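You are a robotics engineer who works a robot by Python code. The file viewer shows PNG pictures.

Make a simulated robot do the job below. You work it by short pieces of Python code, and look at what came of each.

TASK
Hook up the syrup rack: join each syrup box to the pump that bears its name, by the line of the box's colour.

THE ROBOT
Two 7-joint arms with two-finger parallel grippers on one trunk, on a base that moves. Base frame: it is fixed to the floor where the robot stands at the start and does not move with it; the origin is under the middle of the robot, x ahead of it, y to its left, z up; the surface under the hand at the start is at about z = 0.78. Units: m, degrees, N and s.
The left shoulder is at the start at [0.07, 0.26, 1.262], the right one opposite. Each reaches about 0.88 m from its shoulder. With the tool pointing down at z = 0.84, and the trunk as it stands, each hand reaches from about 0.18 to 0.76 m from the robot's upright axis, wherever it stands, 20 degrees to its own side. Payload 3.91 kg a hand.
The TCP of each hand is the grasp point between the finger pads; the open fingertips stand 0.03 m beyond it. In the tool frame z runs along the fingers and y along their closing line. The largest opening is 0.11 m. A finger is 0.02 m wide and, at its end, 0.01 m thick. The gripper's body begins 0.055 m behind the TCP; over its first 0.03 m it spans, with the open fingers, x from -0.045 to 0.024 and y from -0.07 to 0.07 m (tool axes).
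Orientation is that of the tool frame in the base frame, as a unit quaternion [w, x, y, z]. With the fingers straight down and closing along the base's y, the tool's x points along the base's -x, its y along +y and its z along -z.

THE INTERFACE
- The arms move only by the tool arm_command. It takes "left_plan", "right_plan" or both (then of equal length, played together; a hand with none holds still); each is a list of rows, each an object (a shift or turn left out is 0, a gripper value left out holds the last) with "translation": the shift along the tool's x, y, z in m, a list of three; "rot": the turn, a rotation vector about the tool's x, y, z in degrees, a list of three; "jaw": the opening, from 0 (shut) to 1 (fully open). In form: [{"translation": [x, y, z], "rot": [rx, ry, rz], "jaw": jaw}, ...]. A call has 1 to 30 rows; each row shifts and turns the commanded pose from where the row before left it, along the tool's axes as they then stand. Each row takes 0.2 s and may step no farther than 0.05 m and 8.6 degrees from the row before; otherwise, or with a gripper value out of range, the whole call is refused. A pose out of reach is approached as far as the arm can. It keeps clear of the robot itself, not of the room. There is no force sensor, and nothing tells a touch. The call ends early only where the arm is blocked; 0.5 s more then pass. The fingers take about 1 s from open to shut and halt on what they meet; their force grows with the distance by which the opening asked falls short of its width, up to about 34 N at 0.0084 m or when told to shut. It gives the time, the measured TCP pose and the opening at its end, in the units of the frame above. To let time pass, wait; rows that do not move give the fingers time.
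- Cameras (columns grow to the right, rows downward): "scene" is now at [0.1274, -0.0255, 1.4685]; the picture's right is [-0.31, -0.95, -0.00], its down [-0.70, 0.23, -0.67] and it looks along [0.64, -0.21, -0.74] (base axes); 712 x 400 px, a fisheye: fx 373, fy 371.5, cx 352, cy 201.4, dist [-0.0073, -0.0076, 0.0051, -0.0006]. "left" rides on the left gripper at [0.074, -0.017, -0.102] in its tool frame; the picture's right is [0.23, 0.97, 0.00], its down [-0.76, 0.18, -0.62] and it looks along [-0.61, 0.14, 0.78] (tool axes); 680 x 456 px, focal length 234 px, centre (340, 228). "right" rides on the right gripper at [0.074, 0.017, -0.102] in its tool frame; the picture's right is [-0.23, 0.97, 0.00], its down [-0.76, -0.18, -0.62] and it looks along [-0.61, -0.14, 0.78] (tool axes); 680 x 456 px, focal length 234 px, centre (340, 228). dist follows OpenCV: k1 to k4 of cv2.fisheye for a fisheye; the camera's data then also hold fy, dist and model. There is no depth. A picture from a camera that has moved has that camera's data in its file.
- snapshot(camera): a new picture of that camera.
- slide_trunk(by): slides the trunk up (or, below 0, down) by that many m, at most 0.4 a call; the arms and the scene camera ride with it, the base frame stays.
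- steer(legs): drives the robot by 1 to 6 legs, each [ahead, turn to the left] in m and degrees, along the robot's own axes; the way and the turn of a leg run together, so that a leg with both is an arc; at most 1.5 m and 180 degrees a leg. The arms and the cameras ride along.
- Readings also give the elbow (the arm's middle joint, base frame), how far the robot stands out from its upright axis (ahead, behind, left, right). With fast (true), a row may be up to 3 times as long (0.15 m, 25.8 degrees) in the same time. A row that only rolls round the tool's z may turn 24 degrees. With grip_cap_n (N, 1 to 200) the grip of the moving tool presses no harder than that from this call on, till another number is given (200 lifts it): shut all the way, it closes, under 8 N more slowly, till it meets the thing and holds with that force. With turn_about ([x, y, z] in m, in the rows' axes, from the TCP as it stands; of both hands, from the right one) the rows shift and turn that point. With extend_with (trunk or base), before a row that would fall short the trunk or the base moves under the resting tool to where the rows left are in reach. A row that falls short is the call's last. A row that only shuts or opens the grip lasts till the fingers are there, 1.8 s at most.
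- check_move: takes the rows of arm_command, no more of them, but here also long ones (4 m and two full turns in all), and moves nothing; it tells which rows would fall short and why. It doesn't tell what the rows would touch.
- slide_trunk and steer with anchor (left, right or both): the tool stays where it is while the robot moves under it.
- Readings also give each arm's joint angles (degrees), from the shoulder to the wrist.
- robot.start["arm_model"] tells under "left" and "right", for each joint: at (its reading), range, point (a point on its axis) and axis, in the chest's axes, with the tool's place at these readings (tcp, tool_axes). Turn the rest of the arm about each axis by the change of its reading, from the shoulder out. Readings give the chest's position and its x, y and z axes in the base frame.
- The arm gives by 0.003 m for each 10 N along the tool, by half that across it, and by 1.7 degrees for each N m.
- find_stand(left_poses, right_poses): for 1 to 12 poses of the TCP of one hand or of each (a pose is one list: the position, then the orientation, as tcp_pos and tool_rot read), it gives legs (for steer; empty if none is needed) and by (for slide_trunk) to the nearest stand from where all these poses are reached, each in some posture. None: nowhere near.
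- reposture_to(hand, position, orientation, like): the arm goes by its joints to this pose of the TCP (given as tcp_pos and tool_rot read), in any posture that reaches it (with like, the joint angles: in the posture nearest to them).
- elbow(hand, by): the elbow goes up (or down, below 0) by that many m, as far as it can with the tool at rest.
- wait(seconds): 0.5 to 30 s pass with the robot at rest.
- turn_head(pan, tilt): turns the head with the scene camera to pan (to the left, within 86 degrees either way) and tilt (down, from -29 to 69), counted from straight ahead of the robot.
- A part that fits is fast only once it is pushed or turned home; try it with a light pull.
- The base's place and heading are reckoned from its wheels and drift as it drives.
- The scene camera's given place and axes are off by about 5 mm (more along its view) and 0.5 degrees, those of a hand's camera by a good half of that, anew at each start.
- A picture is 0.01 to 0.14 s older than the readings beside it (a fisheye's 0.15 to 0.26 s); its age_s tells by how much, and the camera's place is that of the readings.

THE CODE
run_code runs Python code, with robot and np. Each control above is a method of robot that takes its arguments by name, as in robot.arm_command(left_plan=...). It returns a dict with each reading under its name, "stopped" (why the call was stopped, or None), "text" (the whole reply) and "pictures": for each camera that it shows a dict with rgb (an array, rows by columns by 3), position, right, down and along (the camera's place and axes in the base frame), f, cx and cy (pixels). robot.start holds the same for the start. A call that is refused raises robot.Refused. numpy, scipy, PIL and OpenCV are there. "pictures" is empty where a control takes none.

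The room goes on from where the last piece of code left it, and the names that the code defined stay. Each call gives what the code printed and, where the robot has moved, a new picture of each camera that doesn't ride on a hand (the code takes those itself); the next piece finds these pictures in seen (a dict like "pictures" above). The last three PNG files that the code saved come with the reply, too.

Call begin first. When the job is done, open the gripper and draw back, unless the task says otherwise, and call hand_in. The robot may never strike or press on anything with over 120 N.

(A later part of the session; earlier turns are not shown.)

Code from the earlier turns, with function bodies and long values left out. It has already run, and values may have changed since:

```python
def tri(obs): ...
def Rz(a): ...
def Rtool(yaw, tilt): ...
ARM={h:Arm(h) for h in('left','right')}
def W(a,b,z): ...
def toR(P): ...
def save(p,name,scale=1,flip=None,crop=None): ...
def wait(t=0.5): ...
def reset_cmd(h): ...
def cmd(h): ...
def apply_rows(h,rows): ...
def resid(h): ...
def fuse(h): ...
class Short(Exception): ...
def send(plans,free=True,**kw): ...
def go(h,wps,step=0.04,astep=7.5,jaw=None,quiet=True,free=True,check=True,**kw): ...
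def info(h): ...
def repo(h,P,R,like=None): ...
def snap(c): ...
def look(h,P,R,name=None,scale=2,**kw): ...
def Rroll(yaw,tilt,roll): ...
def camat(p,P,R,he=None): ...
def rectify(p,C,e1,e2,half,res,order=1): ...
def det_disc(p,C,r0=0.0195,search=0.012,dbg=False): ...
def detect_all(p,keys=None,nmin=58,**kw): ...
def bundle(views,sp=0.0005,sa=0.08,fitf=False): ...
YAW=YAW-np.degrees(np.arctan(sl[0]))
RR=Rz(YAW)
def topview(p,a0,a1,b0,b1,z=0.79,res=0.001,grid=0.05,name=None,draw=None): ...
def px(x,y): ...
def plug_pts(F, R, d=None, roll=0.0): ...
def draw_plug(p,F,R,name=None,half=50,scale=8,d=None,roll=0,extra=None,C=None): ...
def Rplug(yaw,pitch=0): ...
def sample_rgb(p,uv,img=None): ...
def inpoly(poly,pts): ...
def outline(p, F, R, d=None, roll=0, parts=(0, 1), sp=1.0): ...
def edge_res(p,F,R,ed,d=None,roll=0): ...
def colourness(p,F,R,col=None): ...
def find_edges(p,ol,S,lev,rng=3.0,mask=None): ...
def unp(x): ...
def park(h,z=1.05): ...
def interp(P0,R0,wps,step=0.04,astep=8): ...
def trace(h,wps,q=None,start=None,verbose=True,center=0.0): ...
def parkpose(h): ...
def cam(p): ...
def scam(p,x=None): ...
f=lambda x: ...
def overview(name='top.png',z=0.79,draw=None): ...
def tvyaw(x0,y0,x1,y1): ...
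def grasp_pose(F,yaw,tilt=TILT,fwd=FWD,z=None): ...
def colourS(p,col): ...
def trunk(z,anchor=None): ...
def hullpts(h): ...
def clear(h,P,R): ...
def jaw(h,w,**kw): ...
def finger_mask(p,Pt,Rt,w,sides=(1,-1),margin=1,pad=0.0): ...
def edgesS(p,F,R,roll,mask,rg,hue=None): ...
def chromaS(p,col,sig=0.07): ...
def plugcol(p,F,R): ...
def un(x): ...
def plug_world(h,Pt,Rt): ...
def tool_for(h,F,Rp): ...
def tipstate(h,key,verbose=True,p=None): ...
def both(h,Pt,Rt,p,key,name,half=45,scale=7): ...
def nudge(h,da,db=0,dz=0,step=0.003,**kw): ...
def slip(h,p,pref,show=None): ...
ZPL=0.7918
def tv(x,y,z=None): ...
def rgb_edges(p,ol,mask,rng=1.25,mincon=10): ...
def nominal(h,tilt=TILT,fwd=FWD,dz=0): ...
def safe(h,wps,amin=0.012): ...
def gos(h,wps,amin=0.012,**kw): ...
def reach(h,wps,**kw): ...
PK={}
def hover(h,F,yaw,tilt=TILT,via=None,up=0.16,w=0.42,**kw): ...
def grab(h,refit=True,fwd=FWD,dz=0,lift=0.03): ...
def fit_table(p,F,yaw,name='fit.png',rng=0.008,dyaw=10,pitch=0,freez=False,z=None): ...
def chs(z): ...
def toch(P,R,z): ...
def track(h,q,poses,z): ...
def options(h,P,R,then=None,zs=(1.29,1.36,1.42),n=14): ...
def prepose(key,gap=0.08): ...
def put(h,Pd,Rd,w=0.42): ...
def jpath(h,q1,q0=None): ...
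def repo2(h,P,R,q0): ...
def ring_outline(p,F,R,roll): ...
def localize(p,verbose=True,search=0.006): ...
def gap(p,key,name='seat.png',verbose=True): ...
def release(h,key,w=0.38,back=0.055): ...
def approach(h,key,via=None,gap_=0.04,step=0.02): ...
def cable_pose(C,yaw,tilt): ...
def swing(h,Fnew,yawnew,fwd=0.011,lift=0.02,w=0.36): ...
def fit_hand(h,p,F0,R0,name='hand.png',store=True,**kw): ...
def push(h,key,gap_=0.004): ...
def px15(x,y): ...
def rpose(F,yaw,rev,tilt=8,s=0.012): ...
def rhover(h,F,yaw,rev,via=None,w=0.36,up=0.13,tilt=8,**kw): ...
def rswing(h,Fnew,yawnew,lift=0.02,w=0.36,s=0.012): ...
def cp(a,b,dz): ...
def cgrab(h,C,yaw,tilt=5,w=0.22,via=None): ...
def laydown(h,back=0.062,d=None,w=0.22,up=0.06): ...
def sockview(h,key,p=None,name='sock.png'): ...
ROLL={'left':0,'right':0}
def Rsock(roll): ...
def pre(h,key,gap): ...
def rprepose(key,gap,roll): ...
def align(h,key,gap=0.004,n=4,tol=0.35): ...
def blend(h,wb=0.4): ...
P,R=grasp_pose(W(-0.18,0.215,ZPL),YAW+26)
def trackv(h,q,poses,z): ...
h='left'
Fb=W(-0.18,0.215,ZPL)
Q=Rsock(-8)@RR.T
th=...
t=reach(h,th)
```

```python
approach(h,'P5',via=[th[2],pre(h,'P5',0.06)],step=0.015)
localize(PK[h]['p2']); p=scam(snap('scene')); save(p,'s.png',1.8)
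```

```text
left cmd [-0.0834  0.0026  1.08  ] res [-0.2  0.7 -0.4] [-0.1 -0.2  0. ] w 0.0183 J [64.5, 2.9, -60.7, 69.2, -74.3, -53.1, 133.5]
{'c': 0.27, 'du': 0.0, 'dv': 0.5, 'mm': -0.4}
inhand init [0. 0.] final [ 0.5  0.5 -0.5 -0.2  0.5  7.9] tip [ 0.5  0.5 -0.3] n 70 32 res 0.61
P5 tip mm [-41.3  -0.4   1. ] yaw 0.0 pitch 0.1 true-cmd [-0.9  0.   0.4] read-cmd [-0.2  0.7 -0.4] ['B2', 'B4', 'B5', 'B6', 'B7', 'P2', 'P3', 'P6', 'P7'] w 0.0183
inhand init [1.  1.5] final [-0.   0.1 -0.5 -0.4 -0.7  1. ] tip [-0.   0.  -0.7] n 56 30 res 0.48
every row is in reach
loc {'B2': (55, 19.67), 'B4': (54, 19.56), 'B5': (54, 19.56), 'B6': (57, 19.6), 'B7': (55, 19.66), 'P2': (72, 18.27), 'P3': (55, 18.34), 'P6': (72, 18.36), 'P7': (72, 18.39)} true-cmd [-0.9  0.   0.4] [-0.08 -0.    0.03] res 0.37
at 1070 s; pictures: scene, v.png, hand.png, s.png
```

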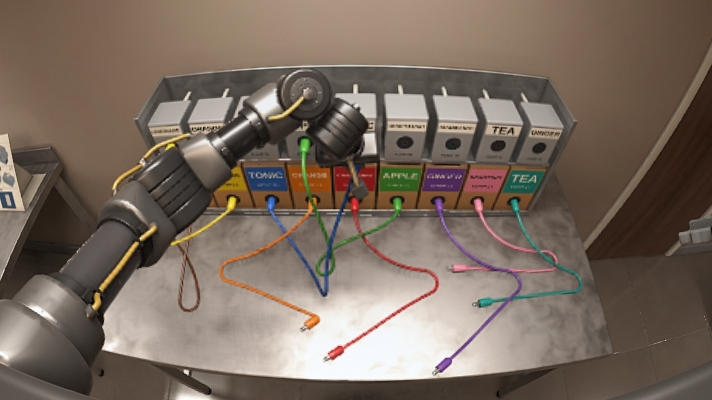

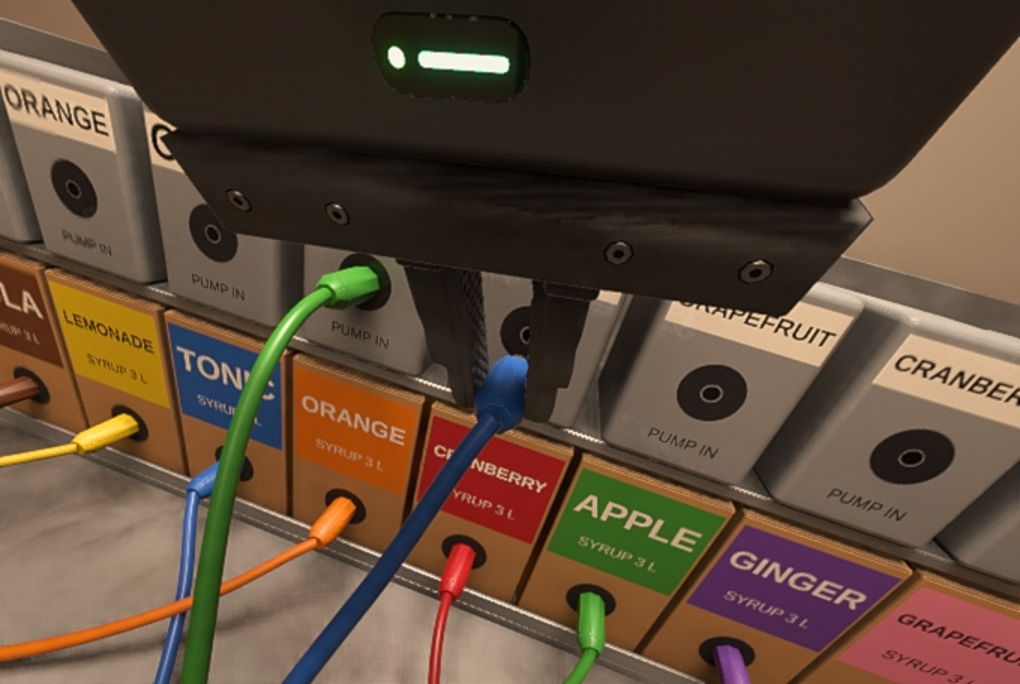

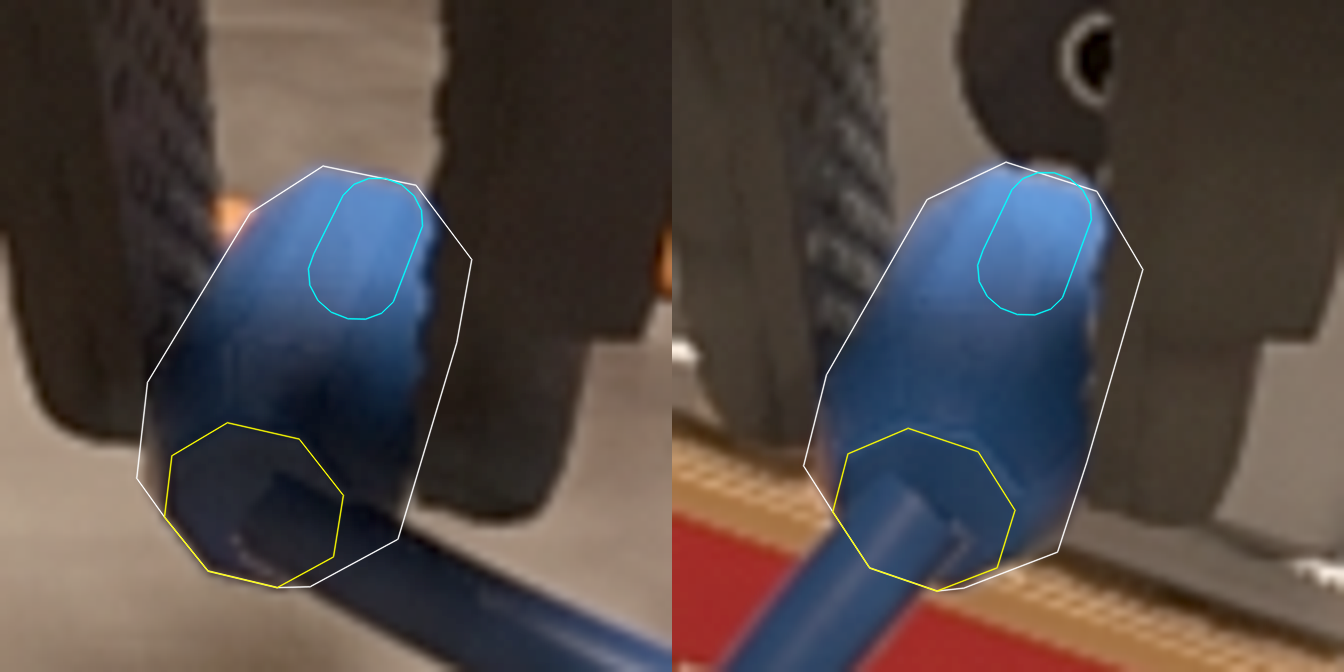

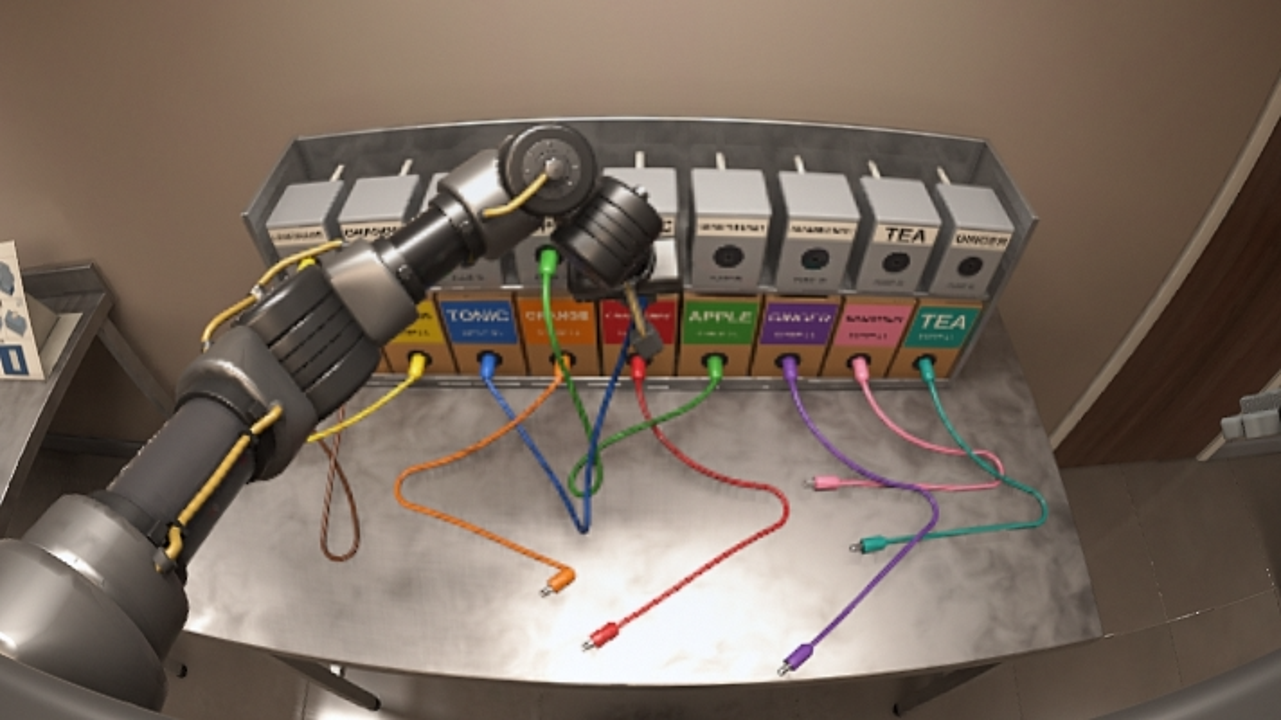

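```python
blend(h,0.4); ok=push(h,'P5'); print(ok)
if ok:
    p=release(h,'P5',w=0.42); save(p,'v.png',1.5,True)
```

```text
inhand init [1.  1.5] final [-0.   0.1 -0.5 -0.4 -0.7  1. ] tip [-0.   0.  -0.7] n 56 30 res 0.48
inhand init [0. 0.] final [ 0.5  0.5 -0.5 -0.2  0.5  7.9] tip [ 0.5  0.5 -0.3] n 70 32 res 0.61
P5 tip mm [-3.6 -0.3  0.6] yaw 0.2 pitch 0.0 true-cmd [ 0.3 -0.3  0.6] read-cmd [-0.1 -0.6 -0.2] ['B2', 'B3', 'B4', 'B5', 'B6', 'P3', 'P4', 'P6', 'P7'] w 0.0183
P5 tip mm [-4.2  0.1  0. ] yaw 0.2 pitch -0.0 true-cmd [ 0.  -0.1  0.5] read-cmd [-0.3 -0.6  0.2] ['B2', 'B3', 'B4', 'B5', 'B6', 'P3', 'P4', 'P6', 'P7'] w 0.0183
   cmd 4.5 tip [ 2.6 -0.3  1.3] lag 1.9 read 2.7 slip 0.0 0.78 ['B2', 'B3', 'B4', 'B5', 'B6', 'P3', 'P4', 'P6']
   cmd 12.0 tip [ 8.3 -0.3  1.2] lag 3.7 read 2.0 slip -0.2 0.76 ['B2', 'B3', 'B4', 'B5', 'P3', 'P4', 'P6']
   cmd 20.5 tip [13.7 -0.3  1.1] lag 6.8 read 7.4 slip -0.2 0.7 ['B3', 'B4', 'B5', 'P3', 'P4', 'P6']
   cmd 22.2 tip [13.8 -0.3  1.1] lag 8.4 read 9.1 slip -0.1 0.7 ['B3', 'B4', 'P3', 'P4', 'P6']
   cmd 11.6 tip [13.7 -0.2  1.2] lag -2.2 read -2.3 slip -0.2 0.75 ['B3', 'B4', 'P3', 'P4', 'P6']
HOME at 13.8; after light pull 13.7
True
P5 gap -0.7 mm [ 0.3 -0.   0.4 -0.8  6.7] n 119 ['B2', 'B4', 'B5', 'P2', 'P3', 'P4', 'P5', 'P6', 'P7']
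at 1085 s; pictures: scene, seat.png, v.png
```

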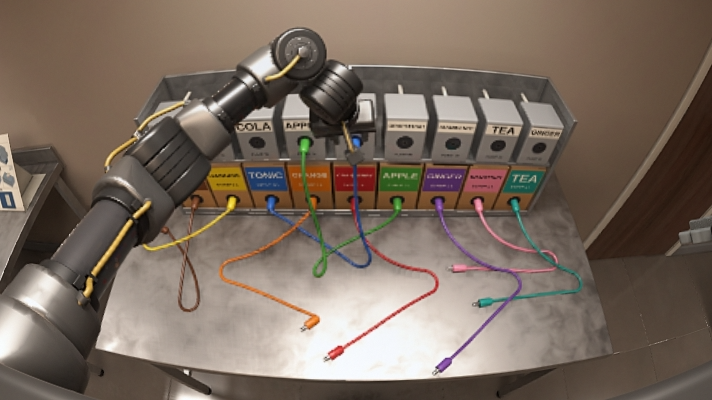

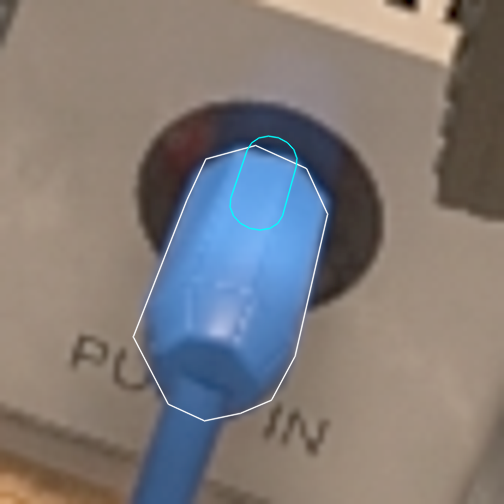

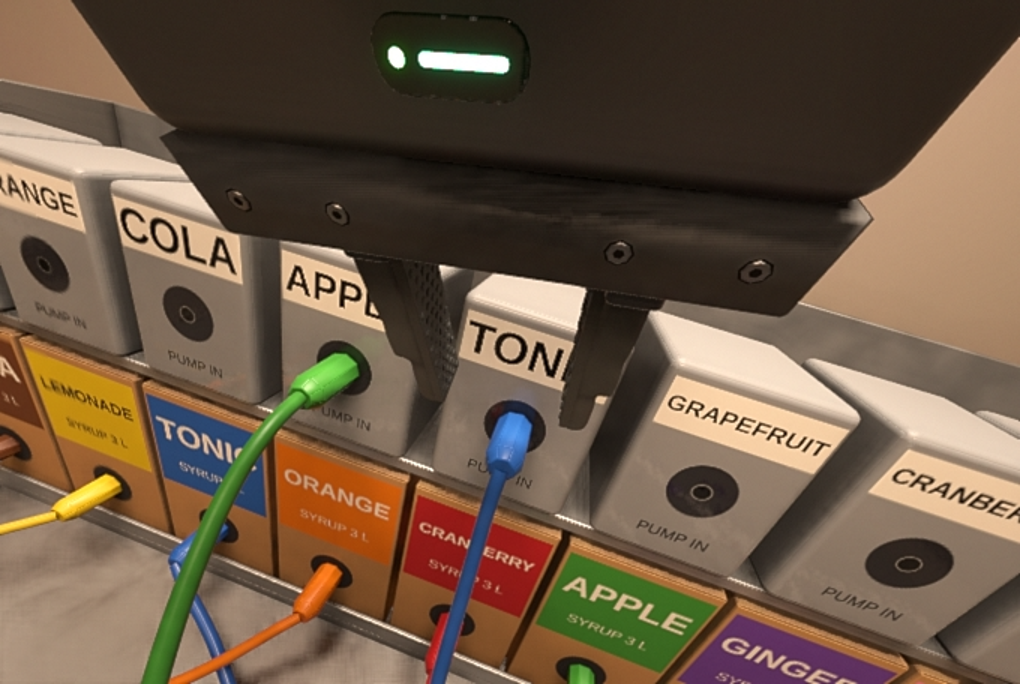

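```python
ROLL[h]=0
gos(h,[(W(-0.16,0.08,1.17),Rtool(YAW-25,35)),(W(-0.30,0.35,1.15),Rtool(YAW-30,25)),(W(-0.36,0.47,1.0),Rtool(YAW-10,25))],jaw=1.0); wait(); info(h)
pl=snap(h); save(pl,'v.png',1.5,True); ps=overview(); save(ps,'s.png',1.8)
```

```text
left cmd [-0.361   0.4693  0.9998] res [-1.1 -1.1 -0.1] [ 0.  -0.1  0.1] w 0.1095 J [59.0, 85.0, -99.0, 120.4, -28.3, -27.0, 97.1]
at 1090 s; pictures: scene, v.png, top.png, s.png
```

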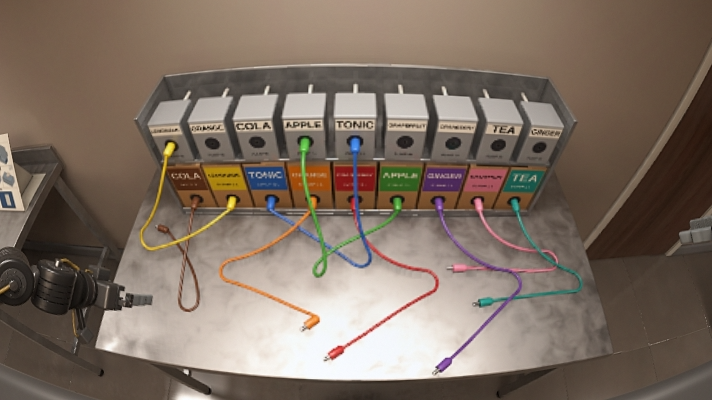

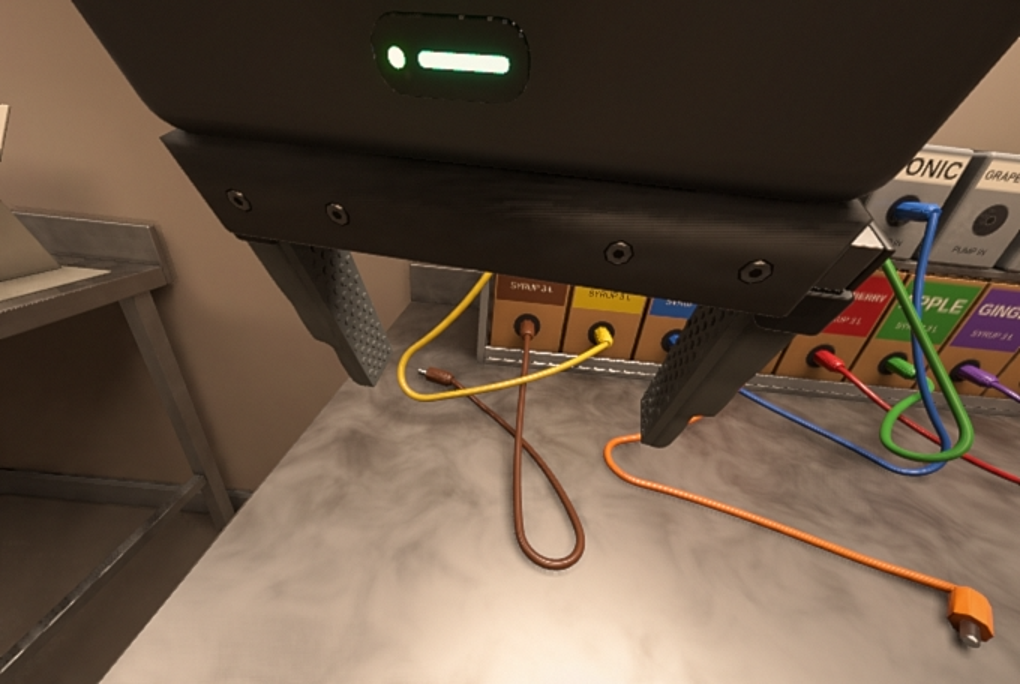

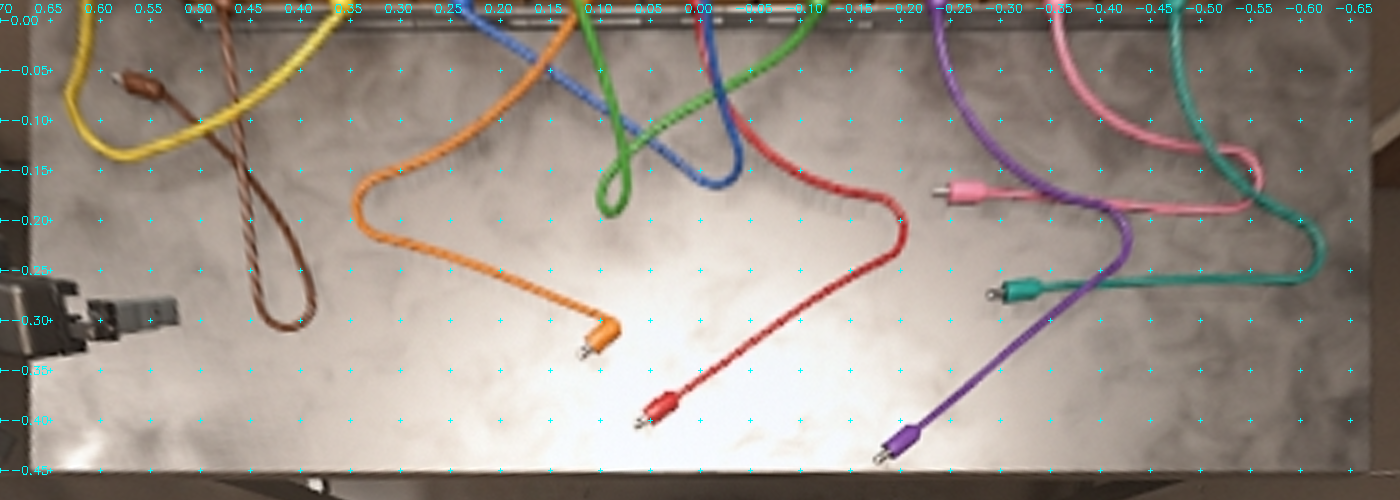

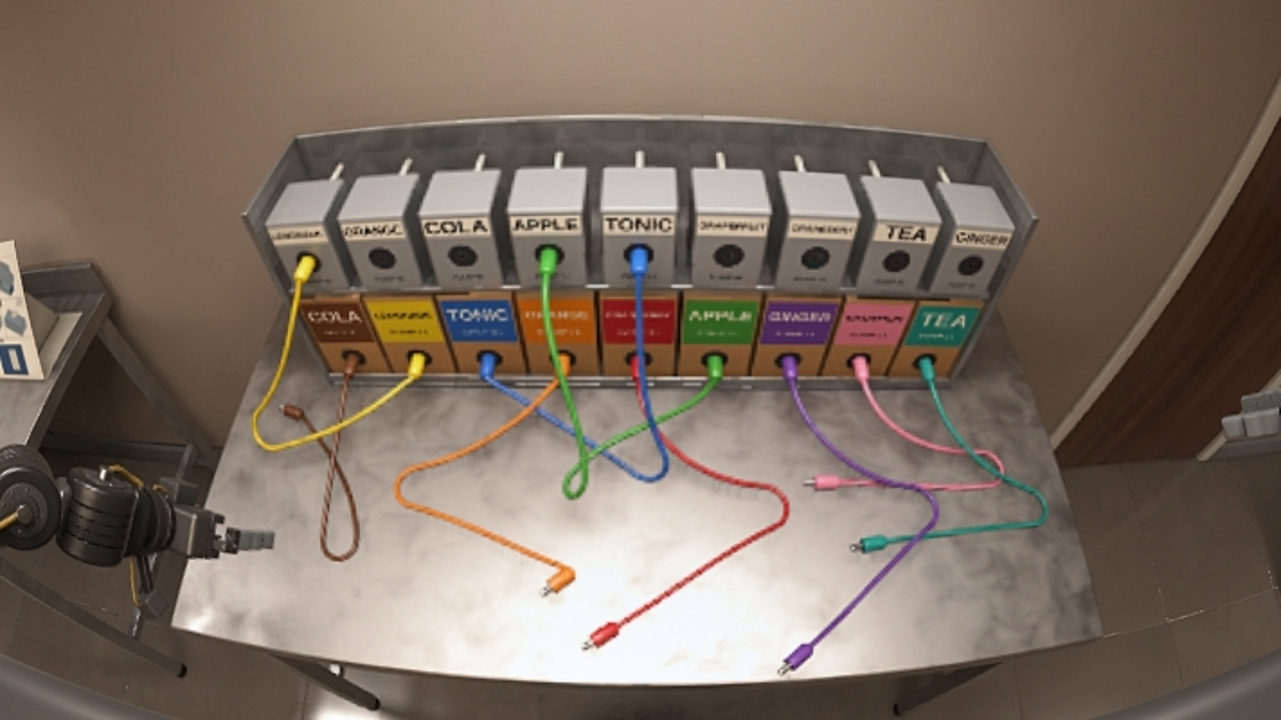

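```python
def sp(x,y): return ((x+0.5)/1.8-0.5,(y+0.5)/1.8-0.5)
def curve3(pa,ptsA,pb,ptsB):
    B=np.array(ptsB,float); t=np.linspace(0,len(B)-1,200); B=np.stack([np.interp(t,np.arange(len(B)),B[:,i]) for i in(0,1)],1)
    for u in ptsA:
        r=[tri([(pa,*u),(pb,*b)]) for b in B]; e=[np.abs(x[1]).sum() for x in r]; k=int(np.argmin(e)); print(np.round(toR(r[k][0]),3),round(e[k],1))
c=cam(pl)
print('yellow'); curve3(ps,[sp(*u) for u in [(280,375),(256,425),(275,449),(330,430),(385,400)]],c,[px15(*u) for u in [(490,272),(450,315),(410,350),(402,380),(420,398),(470,392),(540,372),(600,345)]])
print('green'); curve3(ps,[sp(*u) for u in [(565,390),(585,460),(577,497),(566,483),(585,458)]],c,[px15(*u) for u in [(890,262),(930,345),(965,420),(960,450),(925,458),(890,445),(888,420),(915,397)]])
print('blue'); curve3(ps,[sp(*u) for u in [(648,400),(665,465),(648,480),(600,455)]],c,[px15(*u) for u in [(925,260),(918,360),(940,430),(942,462),(915,471),(860,450),(750,395)]])
print('brown'); curve3(ps,[sp(*u) for u in [(341,415),(332,470),(324,530)]],c,[px15(*u) for u in [(527,340),(522,400),(518,460),(519,520),(530,555)]])
topview(c,-0.36,0.0,0.05,0.62,res=0.0005,grid=0.05,name='tl.png',z=0.787);
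```

```text
yellow
[-0.063  0.538  0.885] 0.0
[-0.13   0.578  0.847] 0.0
[-0.156  0.546  0.821] 0.0
[-0.129  0.448  0.84 ] 0.0
[-0.098  0.355  0.877] 1.0
green
[-0.147  0.086  0.974] 0.9
[-0.176  0.068  0.86 ] 0.0
[-0.237  0.074  0.879] 4.2
[-0.233  0.085  0.904] 0.0
[-0.174  0.068  0.863] 0.3
blue
[-0.106 -0.012  0.899] 0.9
[-0.158 -0.036  0.818] 0.0
[-0.167 -0.014  0.792] 0.9
[-0.184  0.047  0.888] 0.5
brown
[-0.098  0.441  0.835] 0.0
[-0.179  0.443  0.811] 0.3
[-0.267  0.442  0.792] 0.0
at 1090 s; pictures: tl.png
```

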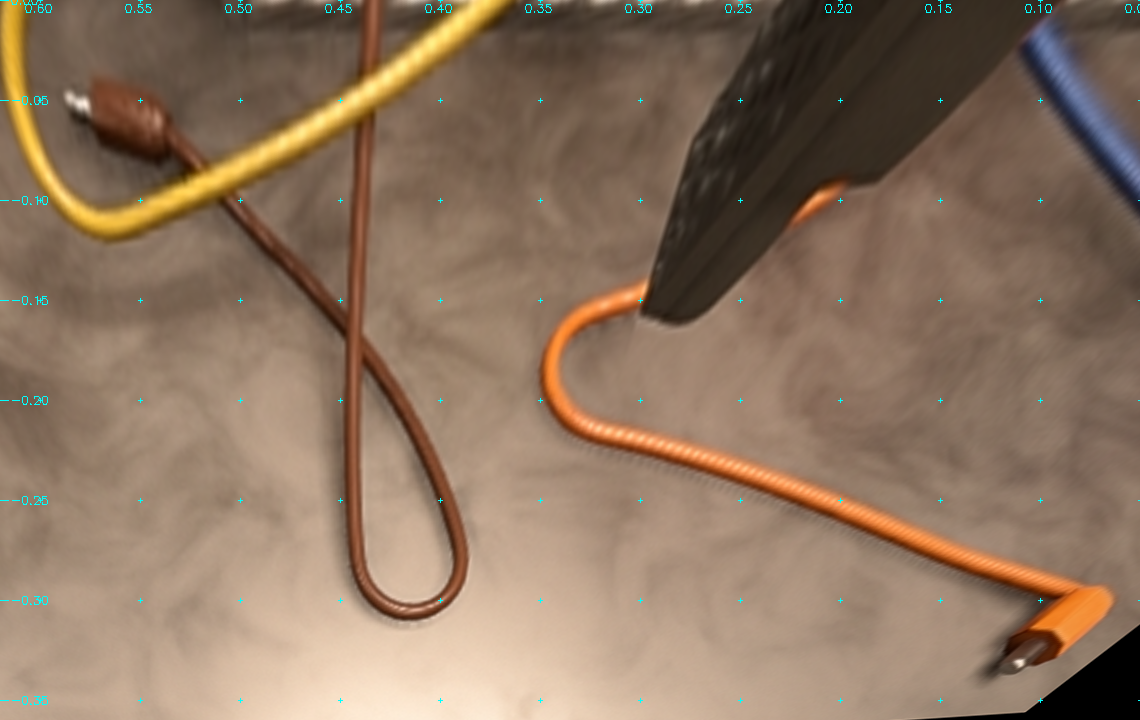

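```python
Pc,Rc=cgrab(h,W(-0.2695,0.160,0.79),YAW-110,tilt=15,via=[(W(-0.33,0.28,0.98),Rtool(YAW-80,15))])
```

```text
left cmd [-0.2669  0.1665  0.8454] res [0.7 1.4 0.6] [-0.1  0.1 -0. ] w 0.0242 J [62.8, 24.6, -107.7, 76.0, -48.4, -3.7, 28.0]
at 1095 s; pictures: scene, v.png, tl.png
```

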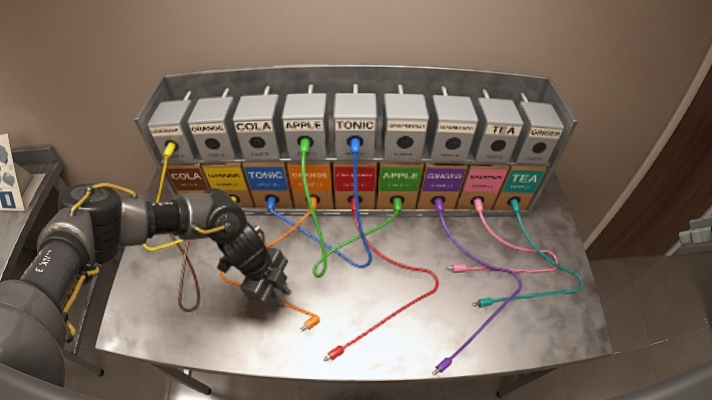

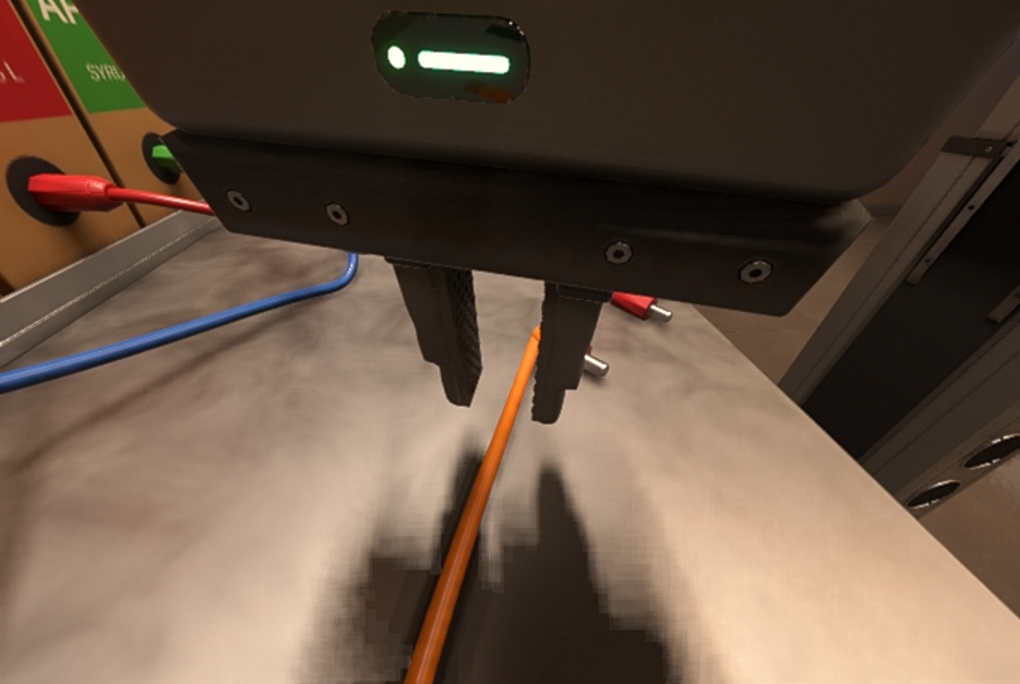

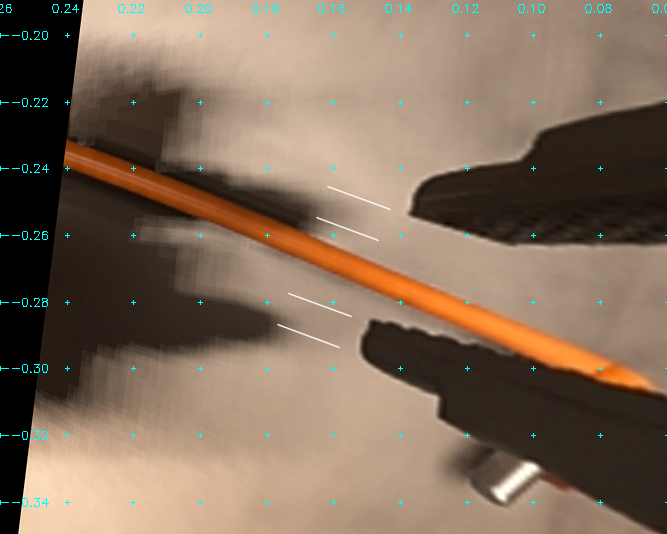

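```python
gos(h,[(Pc,Rc)],step=0.008); wait(); print('width',jaw(h,0))
gos(h,[(Pc+RR@[-0.005,0.005,0.03],Rc),(Pc+RR@[-0.025,0.015,0.072],Rc)],step=0.012); wait(1)
p=scam(snap('scene')); save(p,'s0.png',4,crop=(230,250,370,350))
laydown(h,back=0.065,d=Rz(YAW-95)[:,0],up=0.08); p=overview()
```

```text
width 0.0059
at 1107 s; pictures: scene, s0.png, top.png
```

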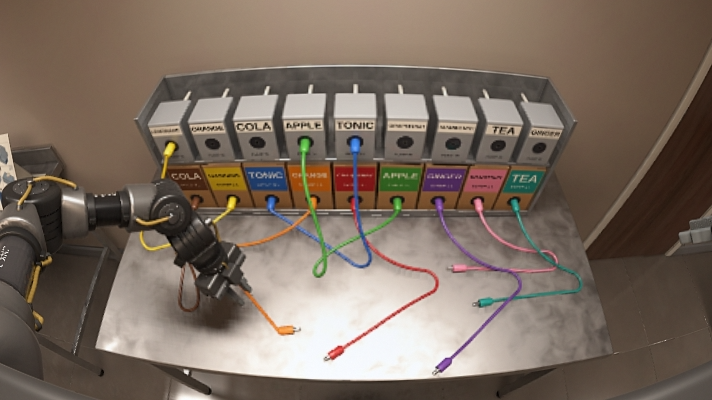

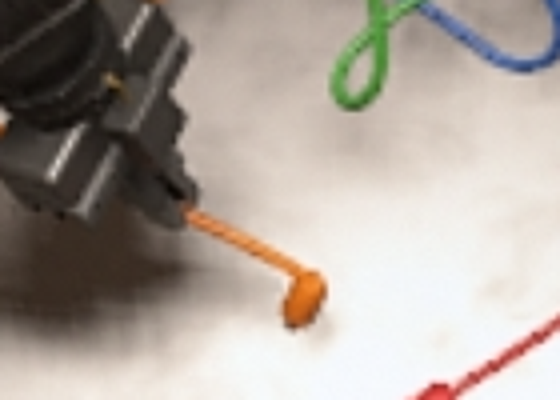

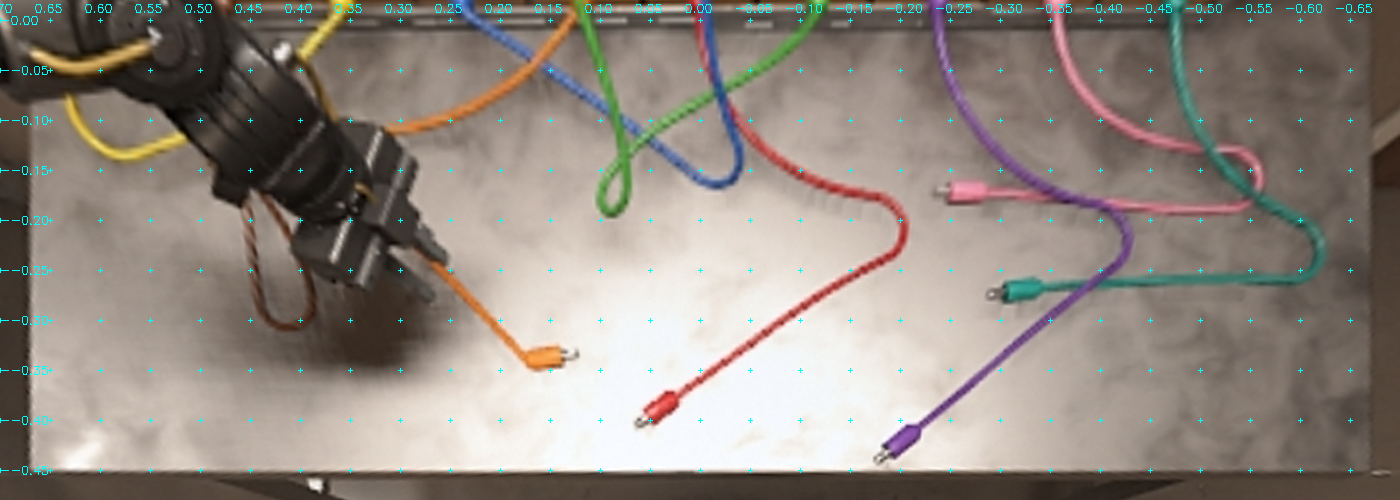

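```python
hover(h,tv(563,356),YAW-84,up=0.09,w=0.40)
p=grab(h)
```

```text
left cmd [-0.3391  0.165   0.8597] res [-1.   0.7 -1.6] [-0.1 -0.1  0.1] w 0.0439 J [51.7, 40.8, -101.7, 97.3, -29.6, -12.6, 44.4]
plug [-0.3352  0.1396  0.7918] yaw -80.9 pitch -0.2 roll 2 moved [ 0.8  2.6 -0. ] res 0.19 n 115
plug [-0.3345  0.1416  0.7918] yaw -80.9 pitch -0.1 roll -1 moved [ 0.7  2.  -0. ] res 0.18 n 115
left cmd [-0.3388  0.1692  0.815 ] res [ 1.2 -0.5  0.8] [-0.  -0.2 -0.2] w 0.0439 J [46.8, 38.4, -101.4, 89.4, -24.9, -10.9, 41.4]
width 0.0181
inhand init [-0.5 -3. ] final [ 1.6  0.3 -1.  -0.6 -1.  -0.7] tip [ 1.6  0.1 -1.3] n 67 34 res 0.44
at 1115 s; pictures: scene, v.png, fit.png, hand.png
```

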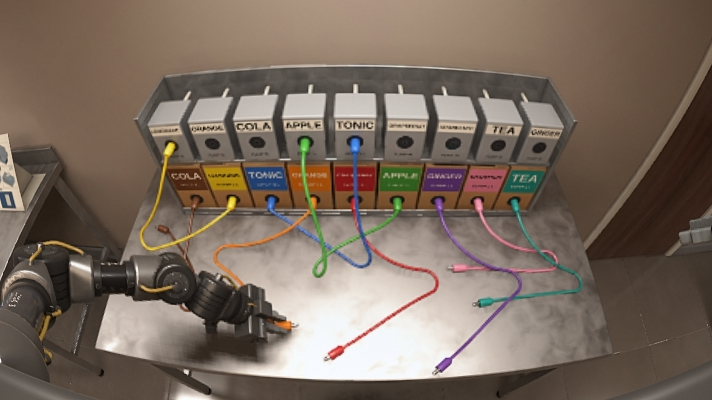

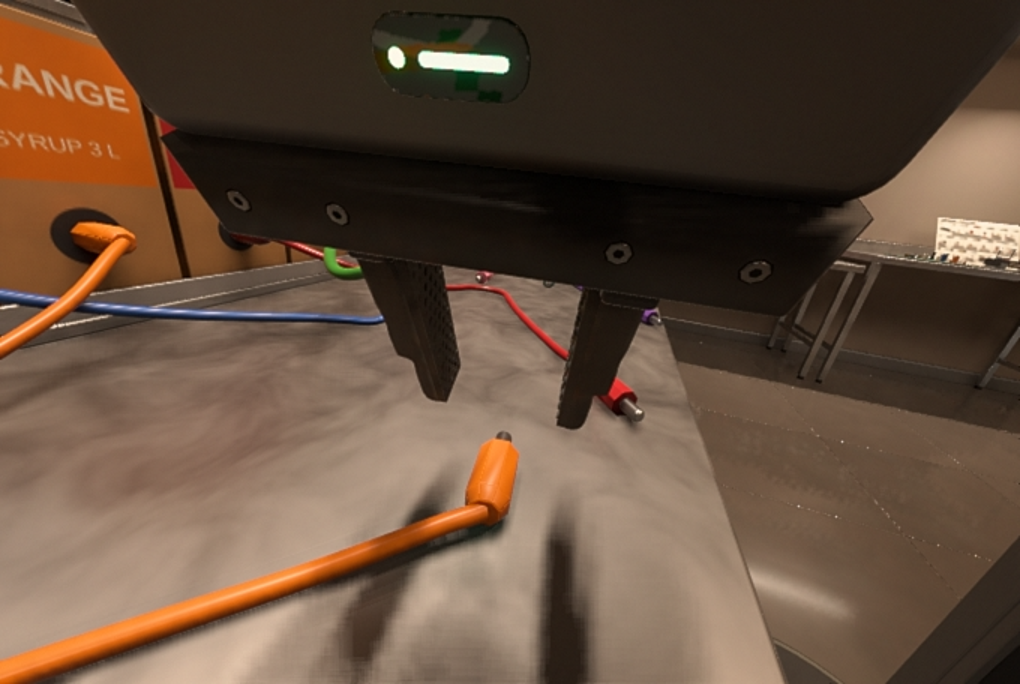

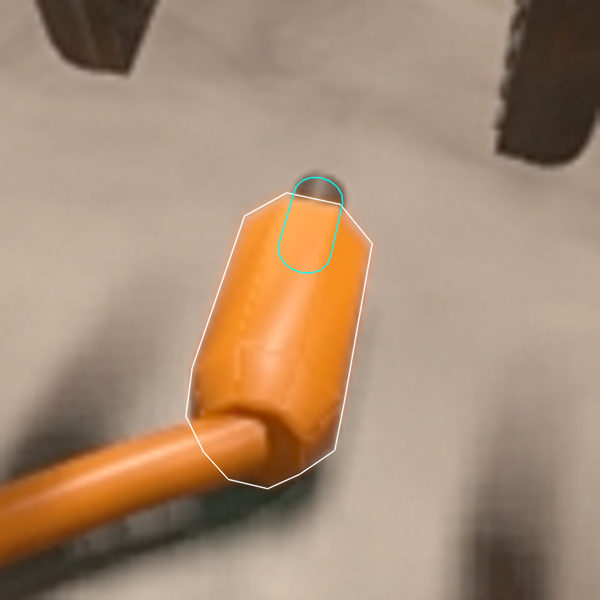

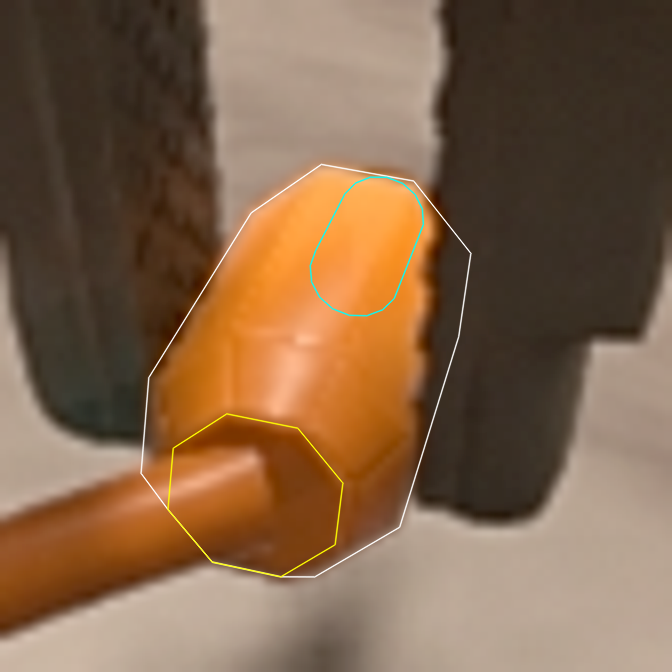

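```python
approach(h,'P2',via=[(W(-0.31,0.20,0.96),Rtool(YAW-80,30)),(W(-0.20,0.27,1.10),Rtool(YAW-55,30)),(W(-0.14,0.32,1.10),Rtool(YAW-10,30))],step=0.018)
localize(PK[h]['p2']); p=scam(snap('scene')); save(p,'s.png',1.8)
```

```text
left cmd [-0.085   0.3296  1.0802] res [-0.6  0.4  0.9] [ 0.1 -0.  -0. ] w 0.0181 J [78.7, 43.5, -89.6, 88.3, -58.9, -27.5, 126.8]
{'c': 0.19, 'du': 1.5, 'dv': -7.0, 'mm': 6.5}
inhand init [-2.  -4.5] final [-0.3  0.  -0.5  0.  -2.4  3.4] tip [-0.3  0.  -1.1] n 66 38 res 0.57
P2 tip mm [-40.6   0.2   1.4] yaw 0.1 pitch -0.0 true-cmd [-0.4 -0.1  1.3] read-cmd [-0.6  0.4  0.9] ['B1', 'B3', 'B4', 'P1', 'P3', 'P4'] w 0.0181
inhand init [-0.5 -3. ] final [ 1.6  0.3 -1.  -0.6 -1.  -0.7] tip [ 1.6  0.1 -1.3] n 67 34 res 0.44
every row is in reach
loc {'B1': (56, 19.64), 'B3': (57, 19.67), 'B4': (53, 19.74), 'P1': (51, 18.49), 'P3': (72, 18.42), 'P4': (50, 18.54)} true-cmd [-0.4 -0.1  1.3] [0.13 0.06 0.02] res 0.30
at 1122 s; pictures: scene, v.png, hand.png, s.png
```

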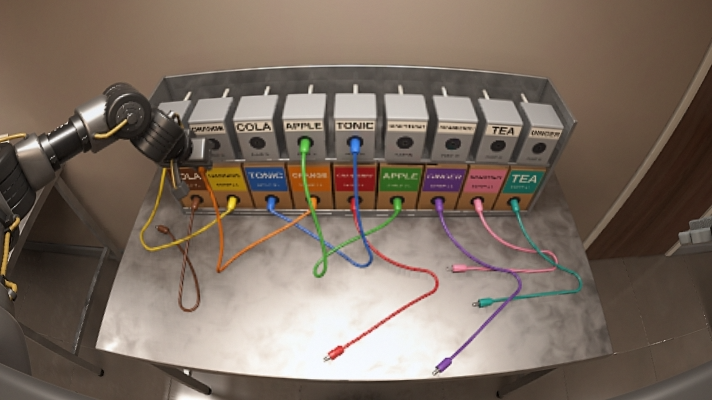

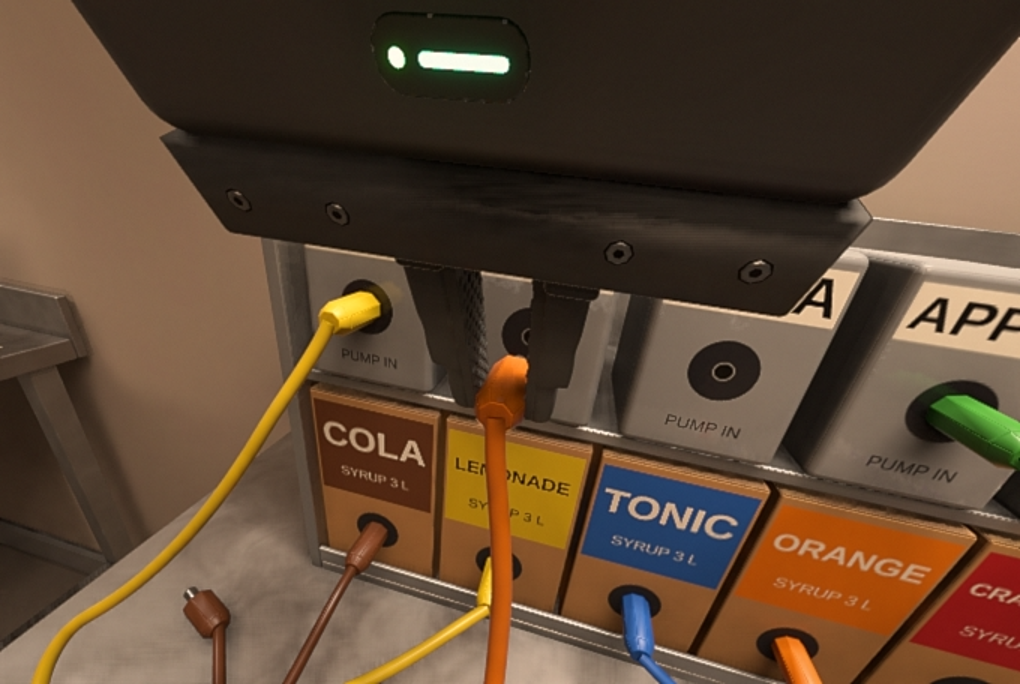

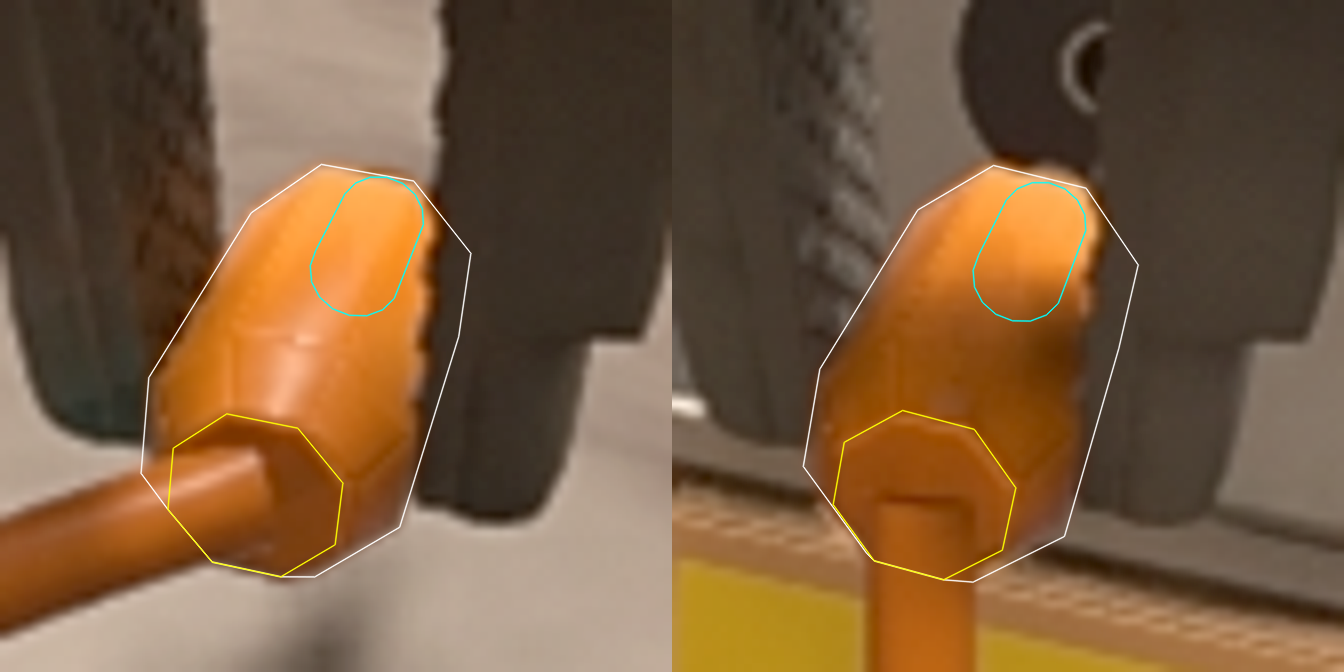

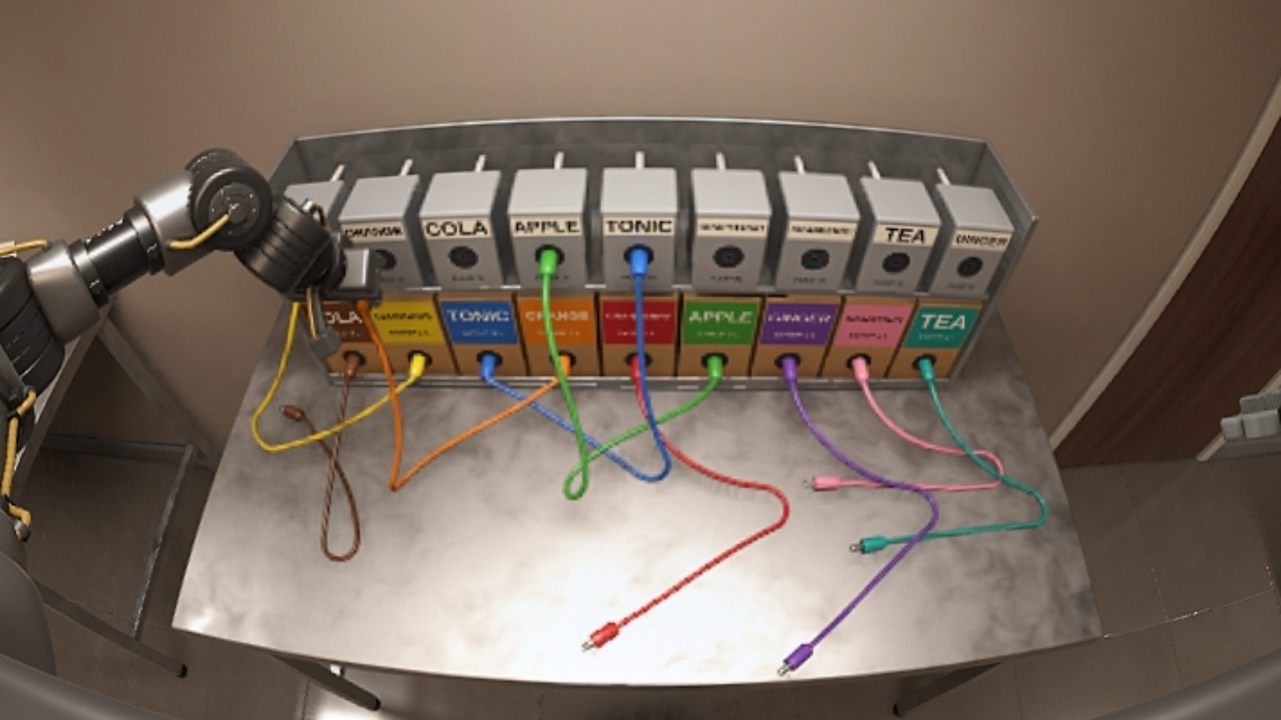

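```python
blend(h,0.5); ok=push(h,'P2'); print(ok)
if ok:
    p=release(h,'P2',w=0.42); save(p,'v.png',1.5,True)
```

```text
inhand init [-0.5 -3. ] final [ 1.6  0.3 -1.  -0.6 -1.  -0.7] tip [ 1.6  0.1 -1.3] n 67 34 res 0.44
inhand init [-2.  -4.5] final [-0.3  0.  -0.5  0.  -2.4  3.4] tip [-0.3  0.  -1.1] n 66 38 res 0.57
P2 tip mm [-4.1  0.5 -0.1] yaw 0.2 pitch -0.2 true-cmd [0.1 0.2 0. ] read-cmd [-0.   0.1 -0.3] ['B1', 'B3', 'P1', 'P3'] w 0.0181
   cmd 4.5 tip [ 2.4 -0.1  1.2] lag 2.1 read 2.1 slip 0.0 0.89 ['B1', 'P1', 'P3']
   cmd 12.0 tip [ 7.6 -0.2  1.2] lag 4.4 read 4.3 slip -0.0 0.77 ['B1', 'P1', 'P3']
   cmd 20.5 tip [12.8 -0.1  1.1] lag 7.7 read 7.4 slip 0.0 0.86 ['B1', 'P1', 'P3']
   cmd 22.2 tip [12.8 -0.2  1.1] lag 9.4 read 9.0 slip 0.0 0.81 ['B1', 'P1', 'P3']
   cmd 23.9 tip [12.8 -0.3  1. ] lag 11.1 read 10.6 slip 0.1 0.8 ['B1', 'P1', 'P3']
   cmd 25.6 tip [12.8 -0.3  0.9] lag 12.8 read 12.2 slip 0.1 0.82 ['B1', 'P1', 'P3']
no plateau
   cmd 12.8 tip [12.9 -0.1  0.9] lag -0.1 read 0.3 slip 0.1 0.84 ['B1', 'P1', 'P3']
False
at 1134 s; pictures: scene
```

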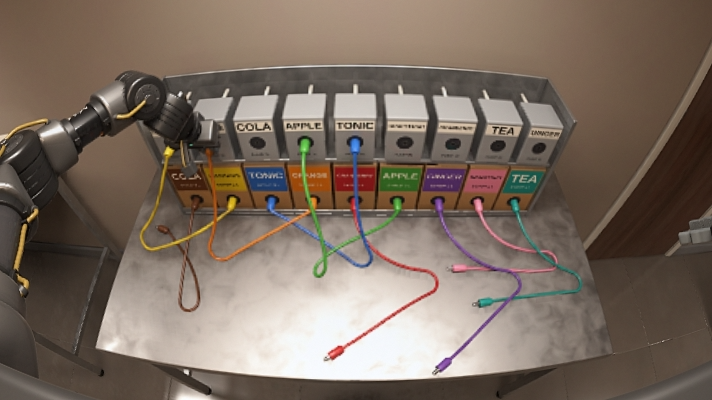

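```python
nudge(h,-2.2); t,p,Pt,Rt,det=tipstate(h,'P2'); nudge(h,2.2)
p=release(h,'P2',w=0.42); save(p,'v.png',1.5,True)
```

```text
P2 tip mm [12.9 -0.1  0.9] yaw 0.1 pitch 0.1 true-cmd [ 2.3 -0.4  0.8] read-cmd [ 1.7 -0.2 -0.1] ['B1', 'P1', 'P3'] w 0.0181
P2 gap -0.6 mm [ 0.3  0.   0.1  0.1 16.1] n 112 ['B1', 'P1', 'P2', 'P3', 'P4']
at 1138 s; pictures: scene, seat.png, v.png
```

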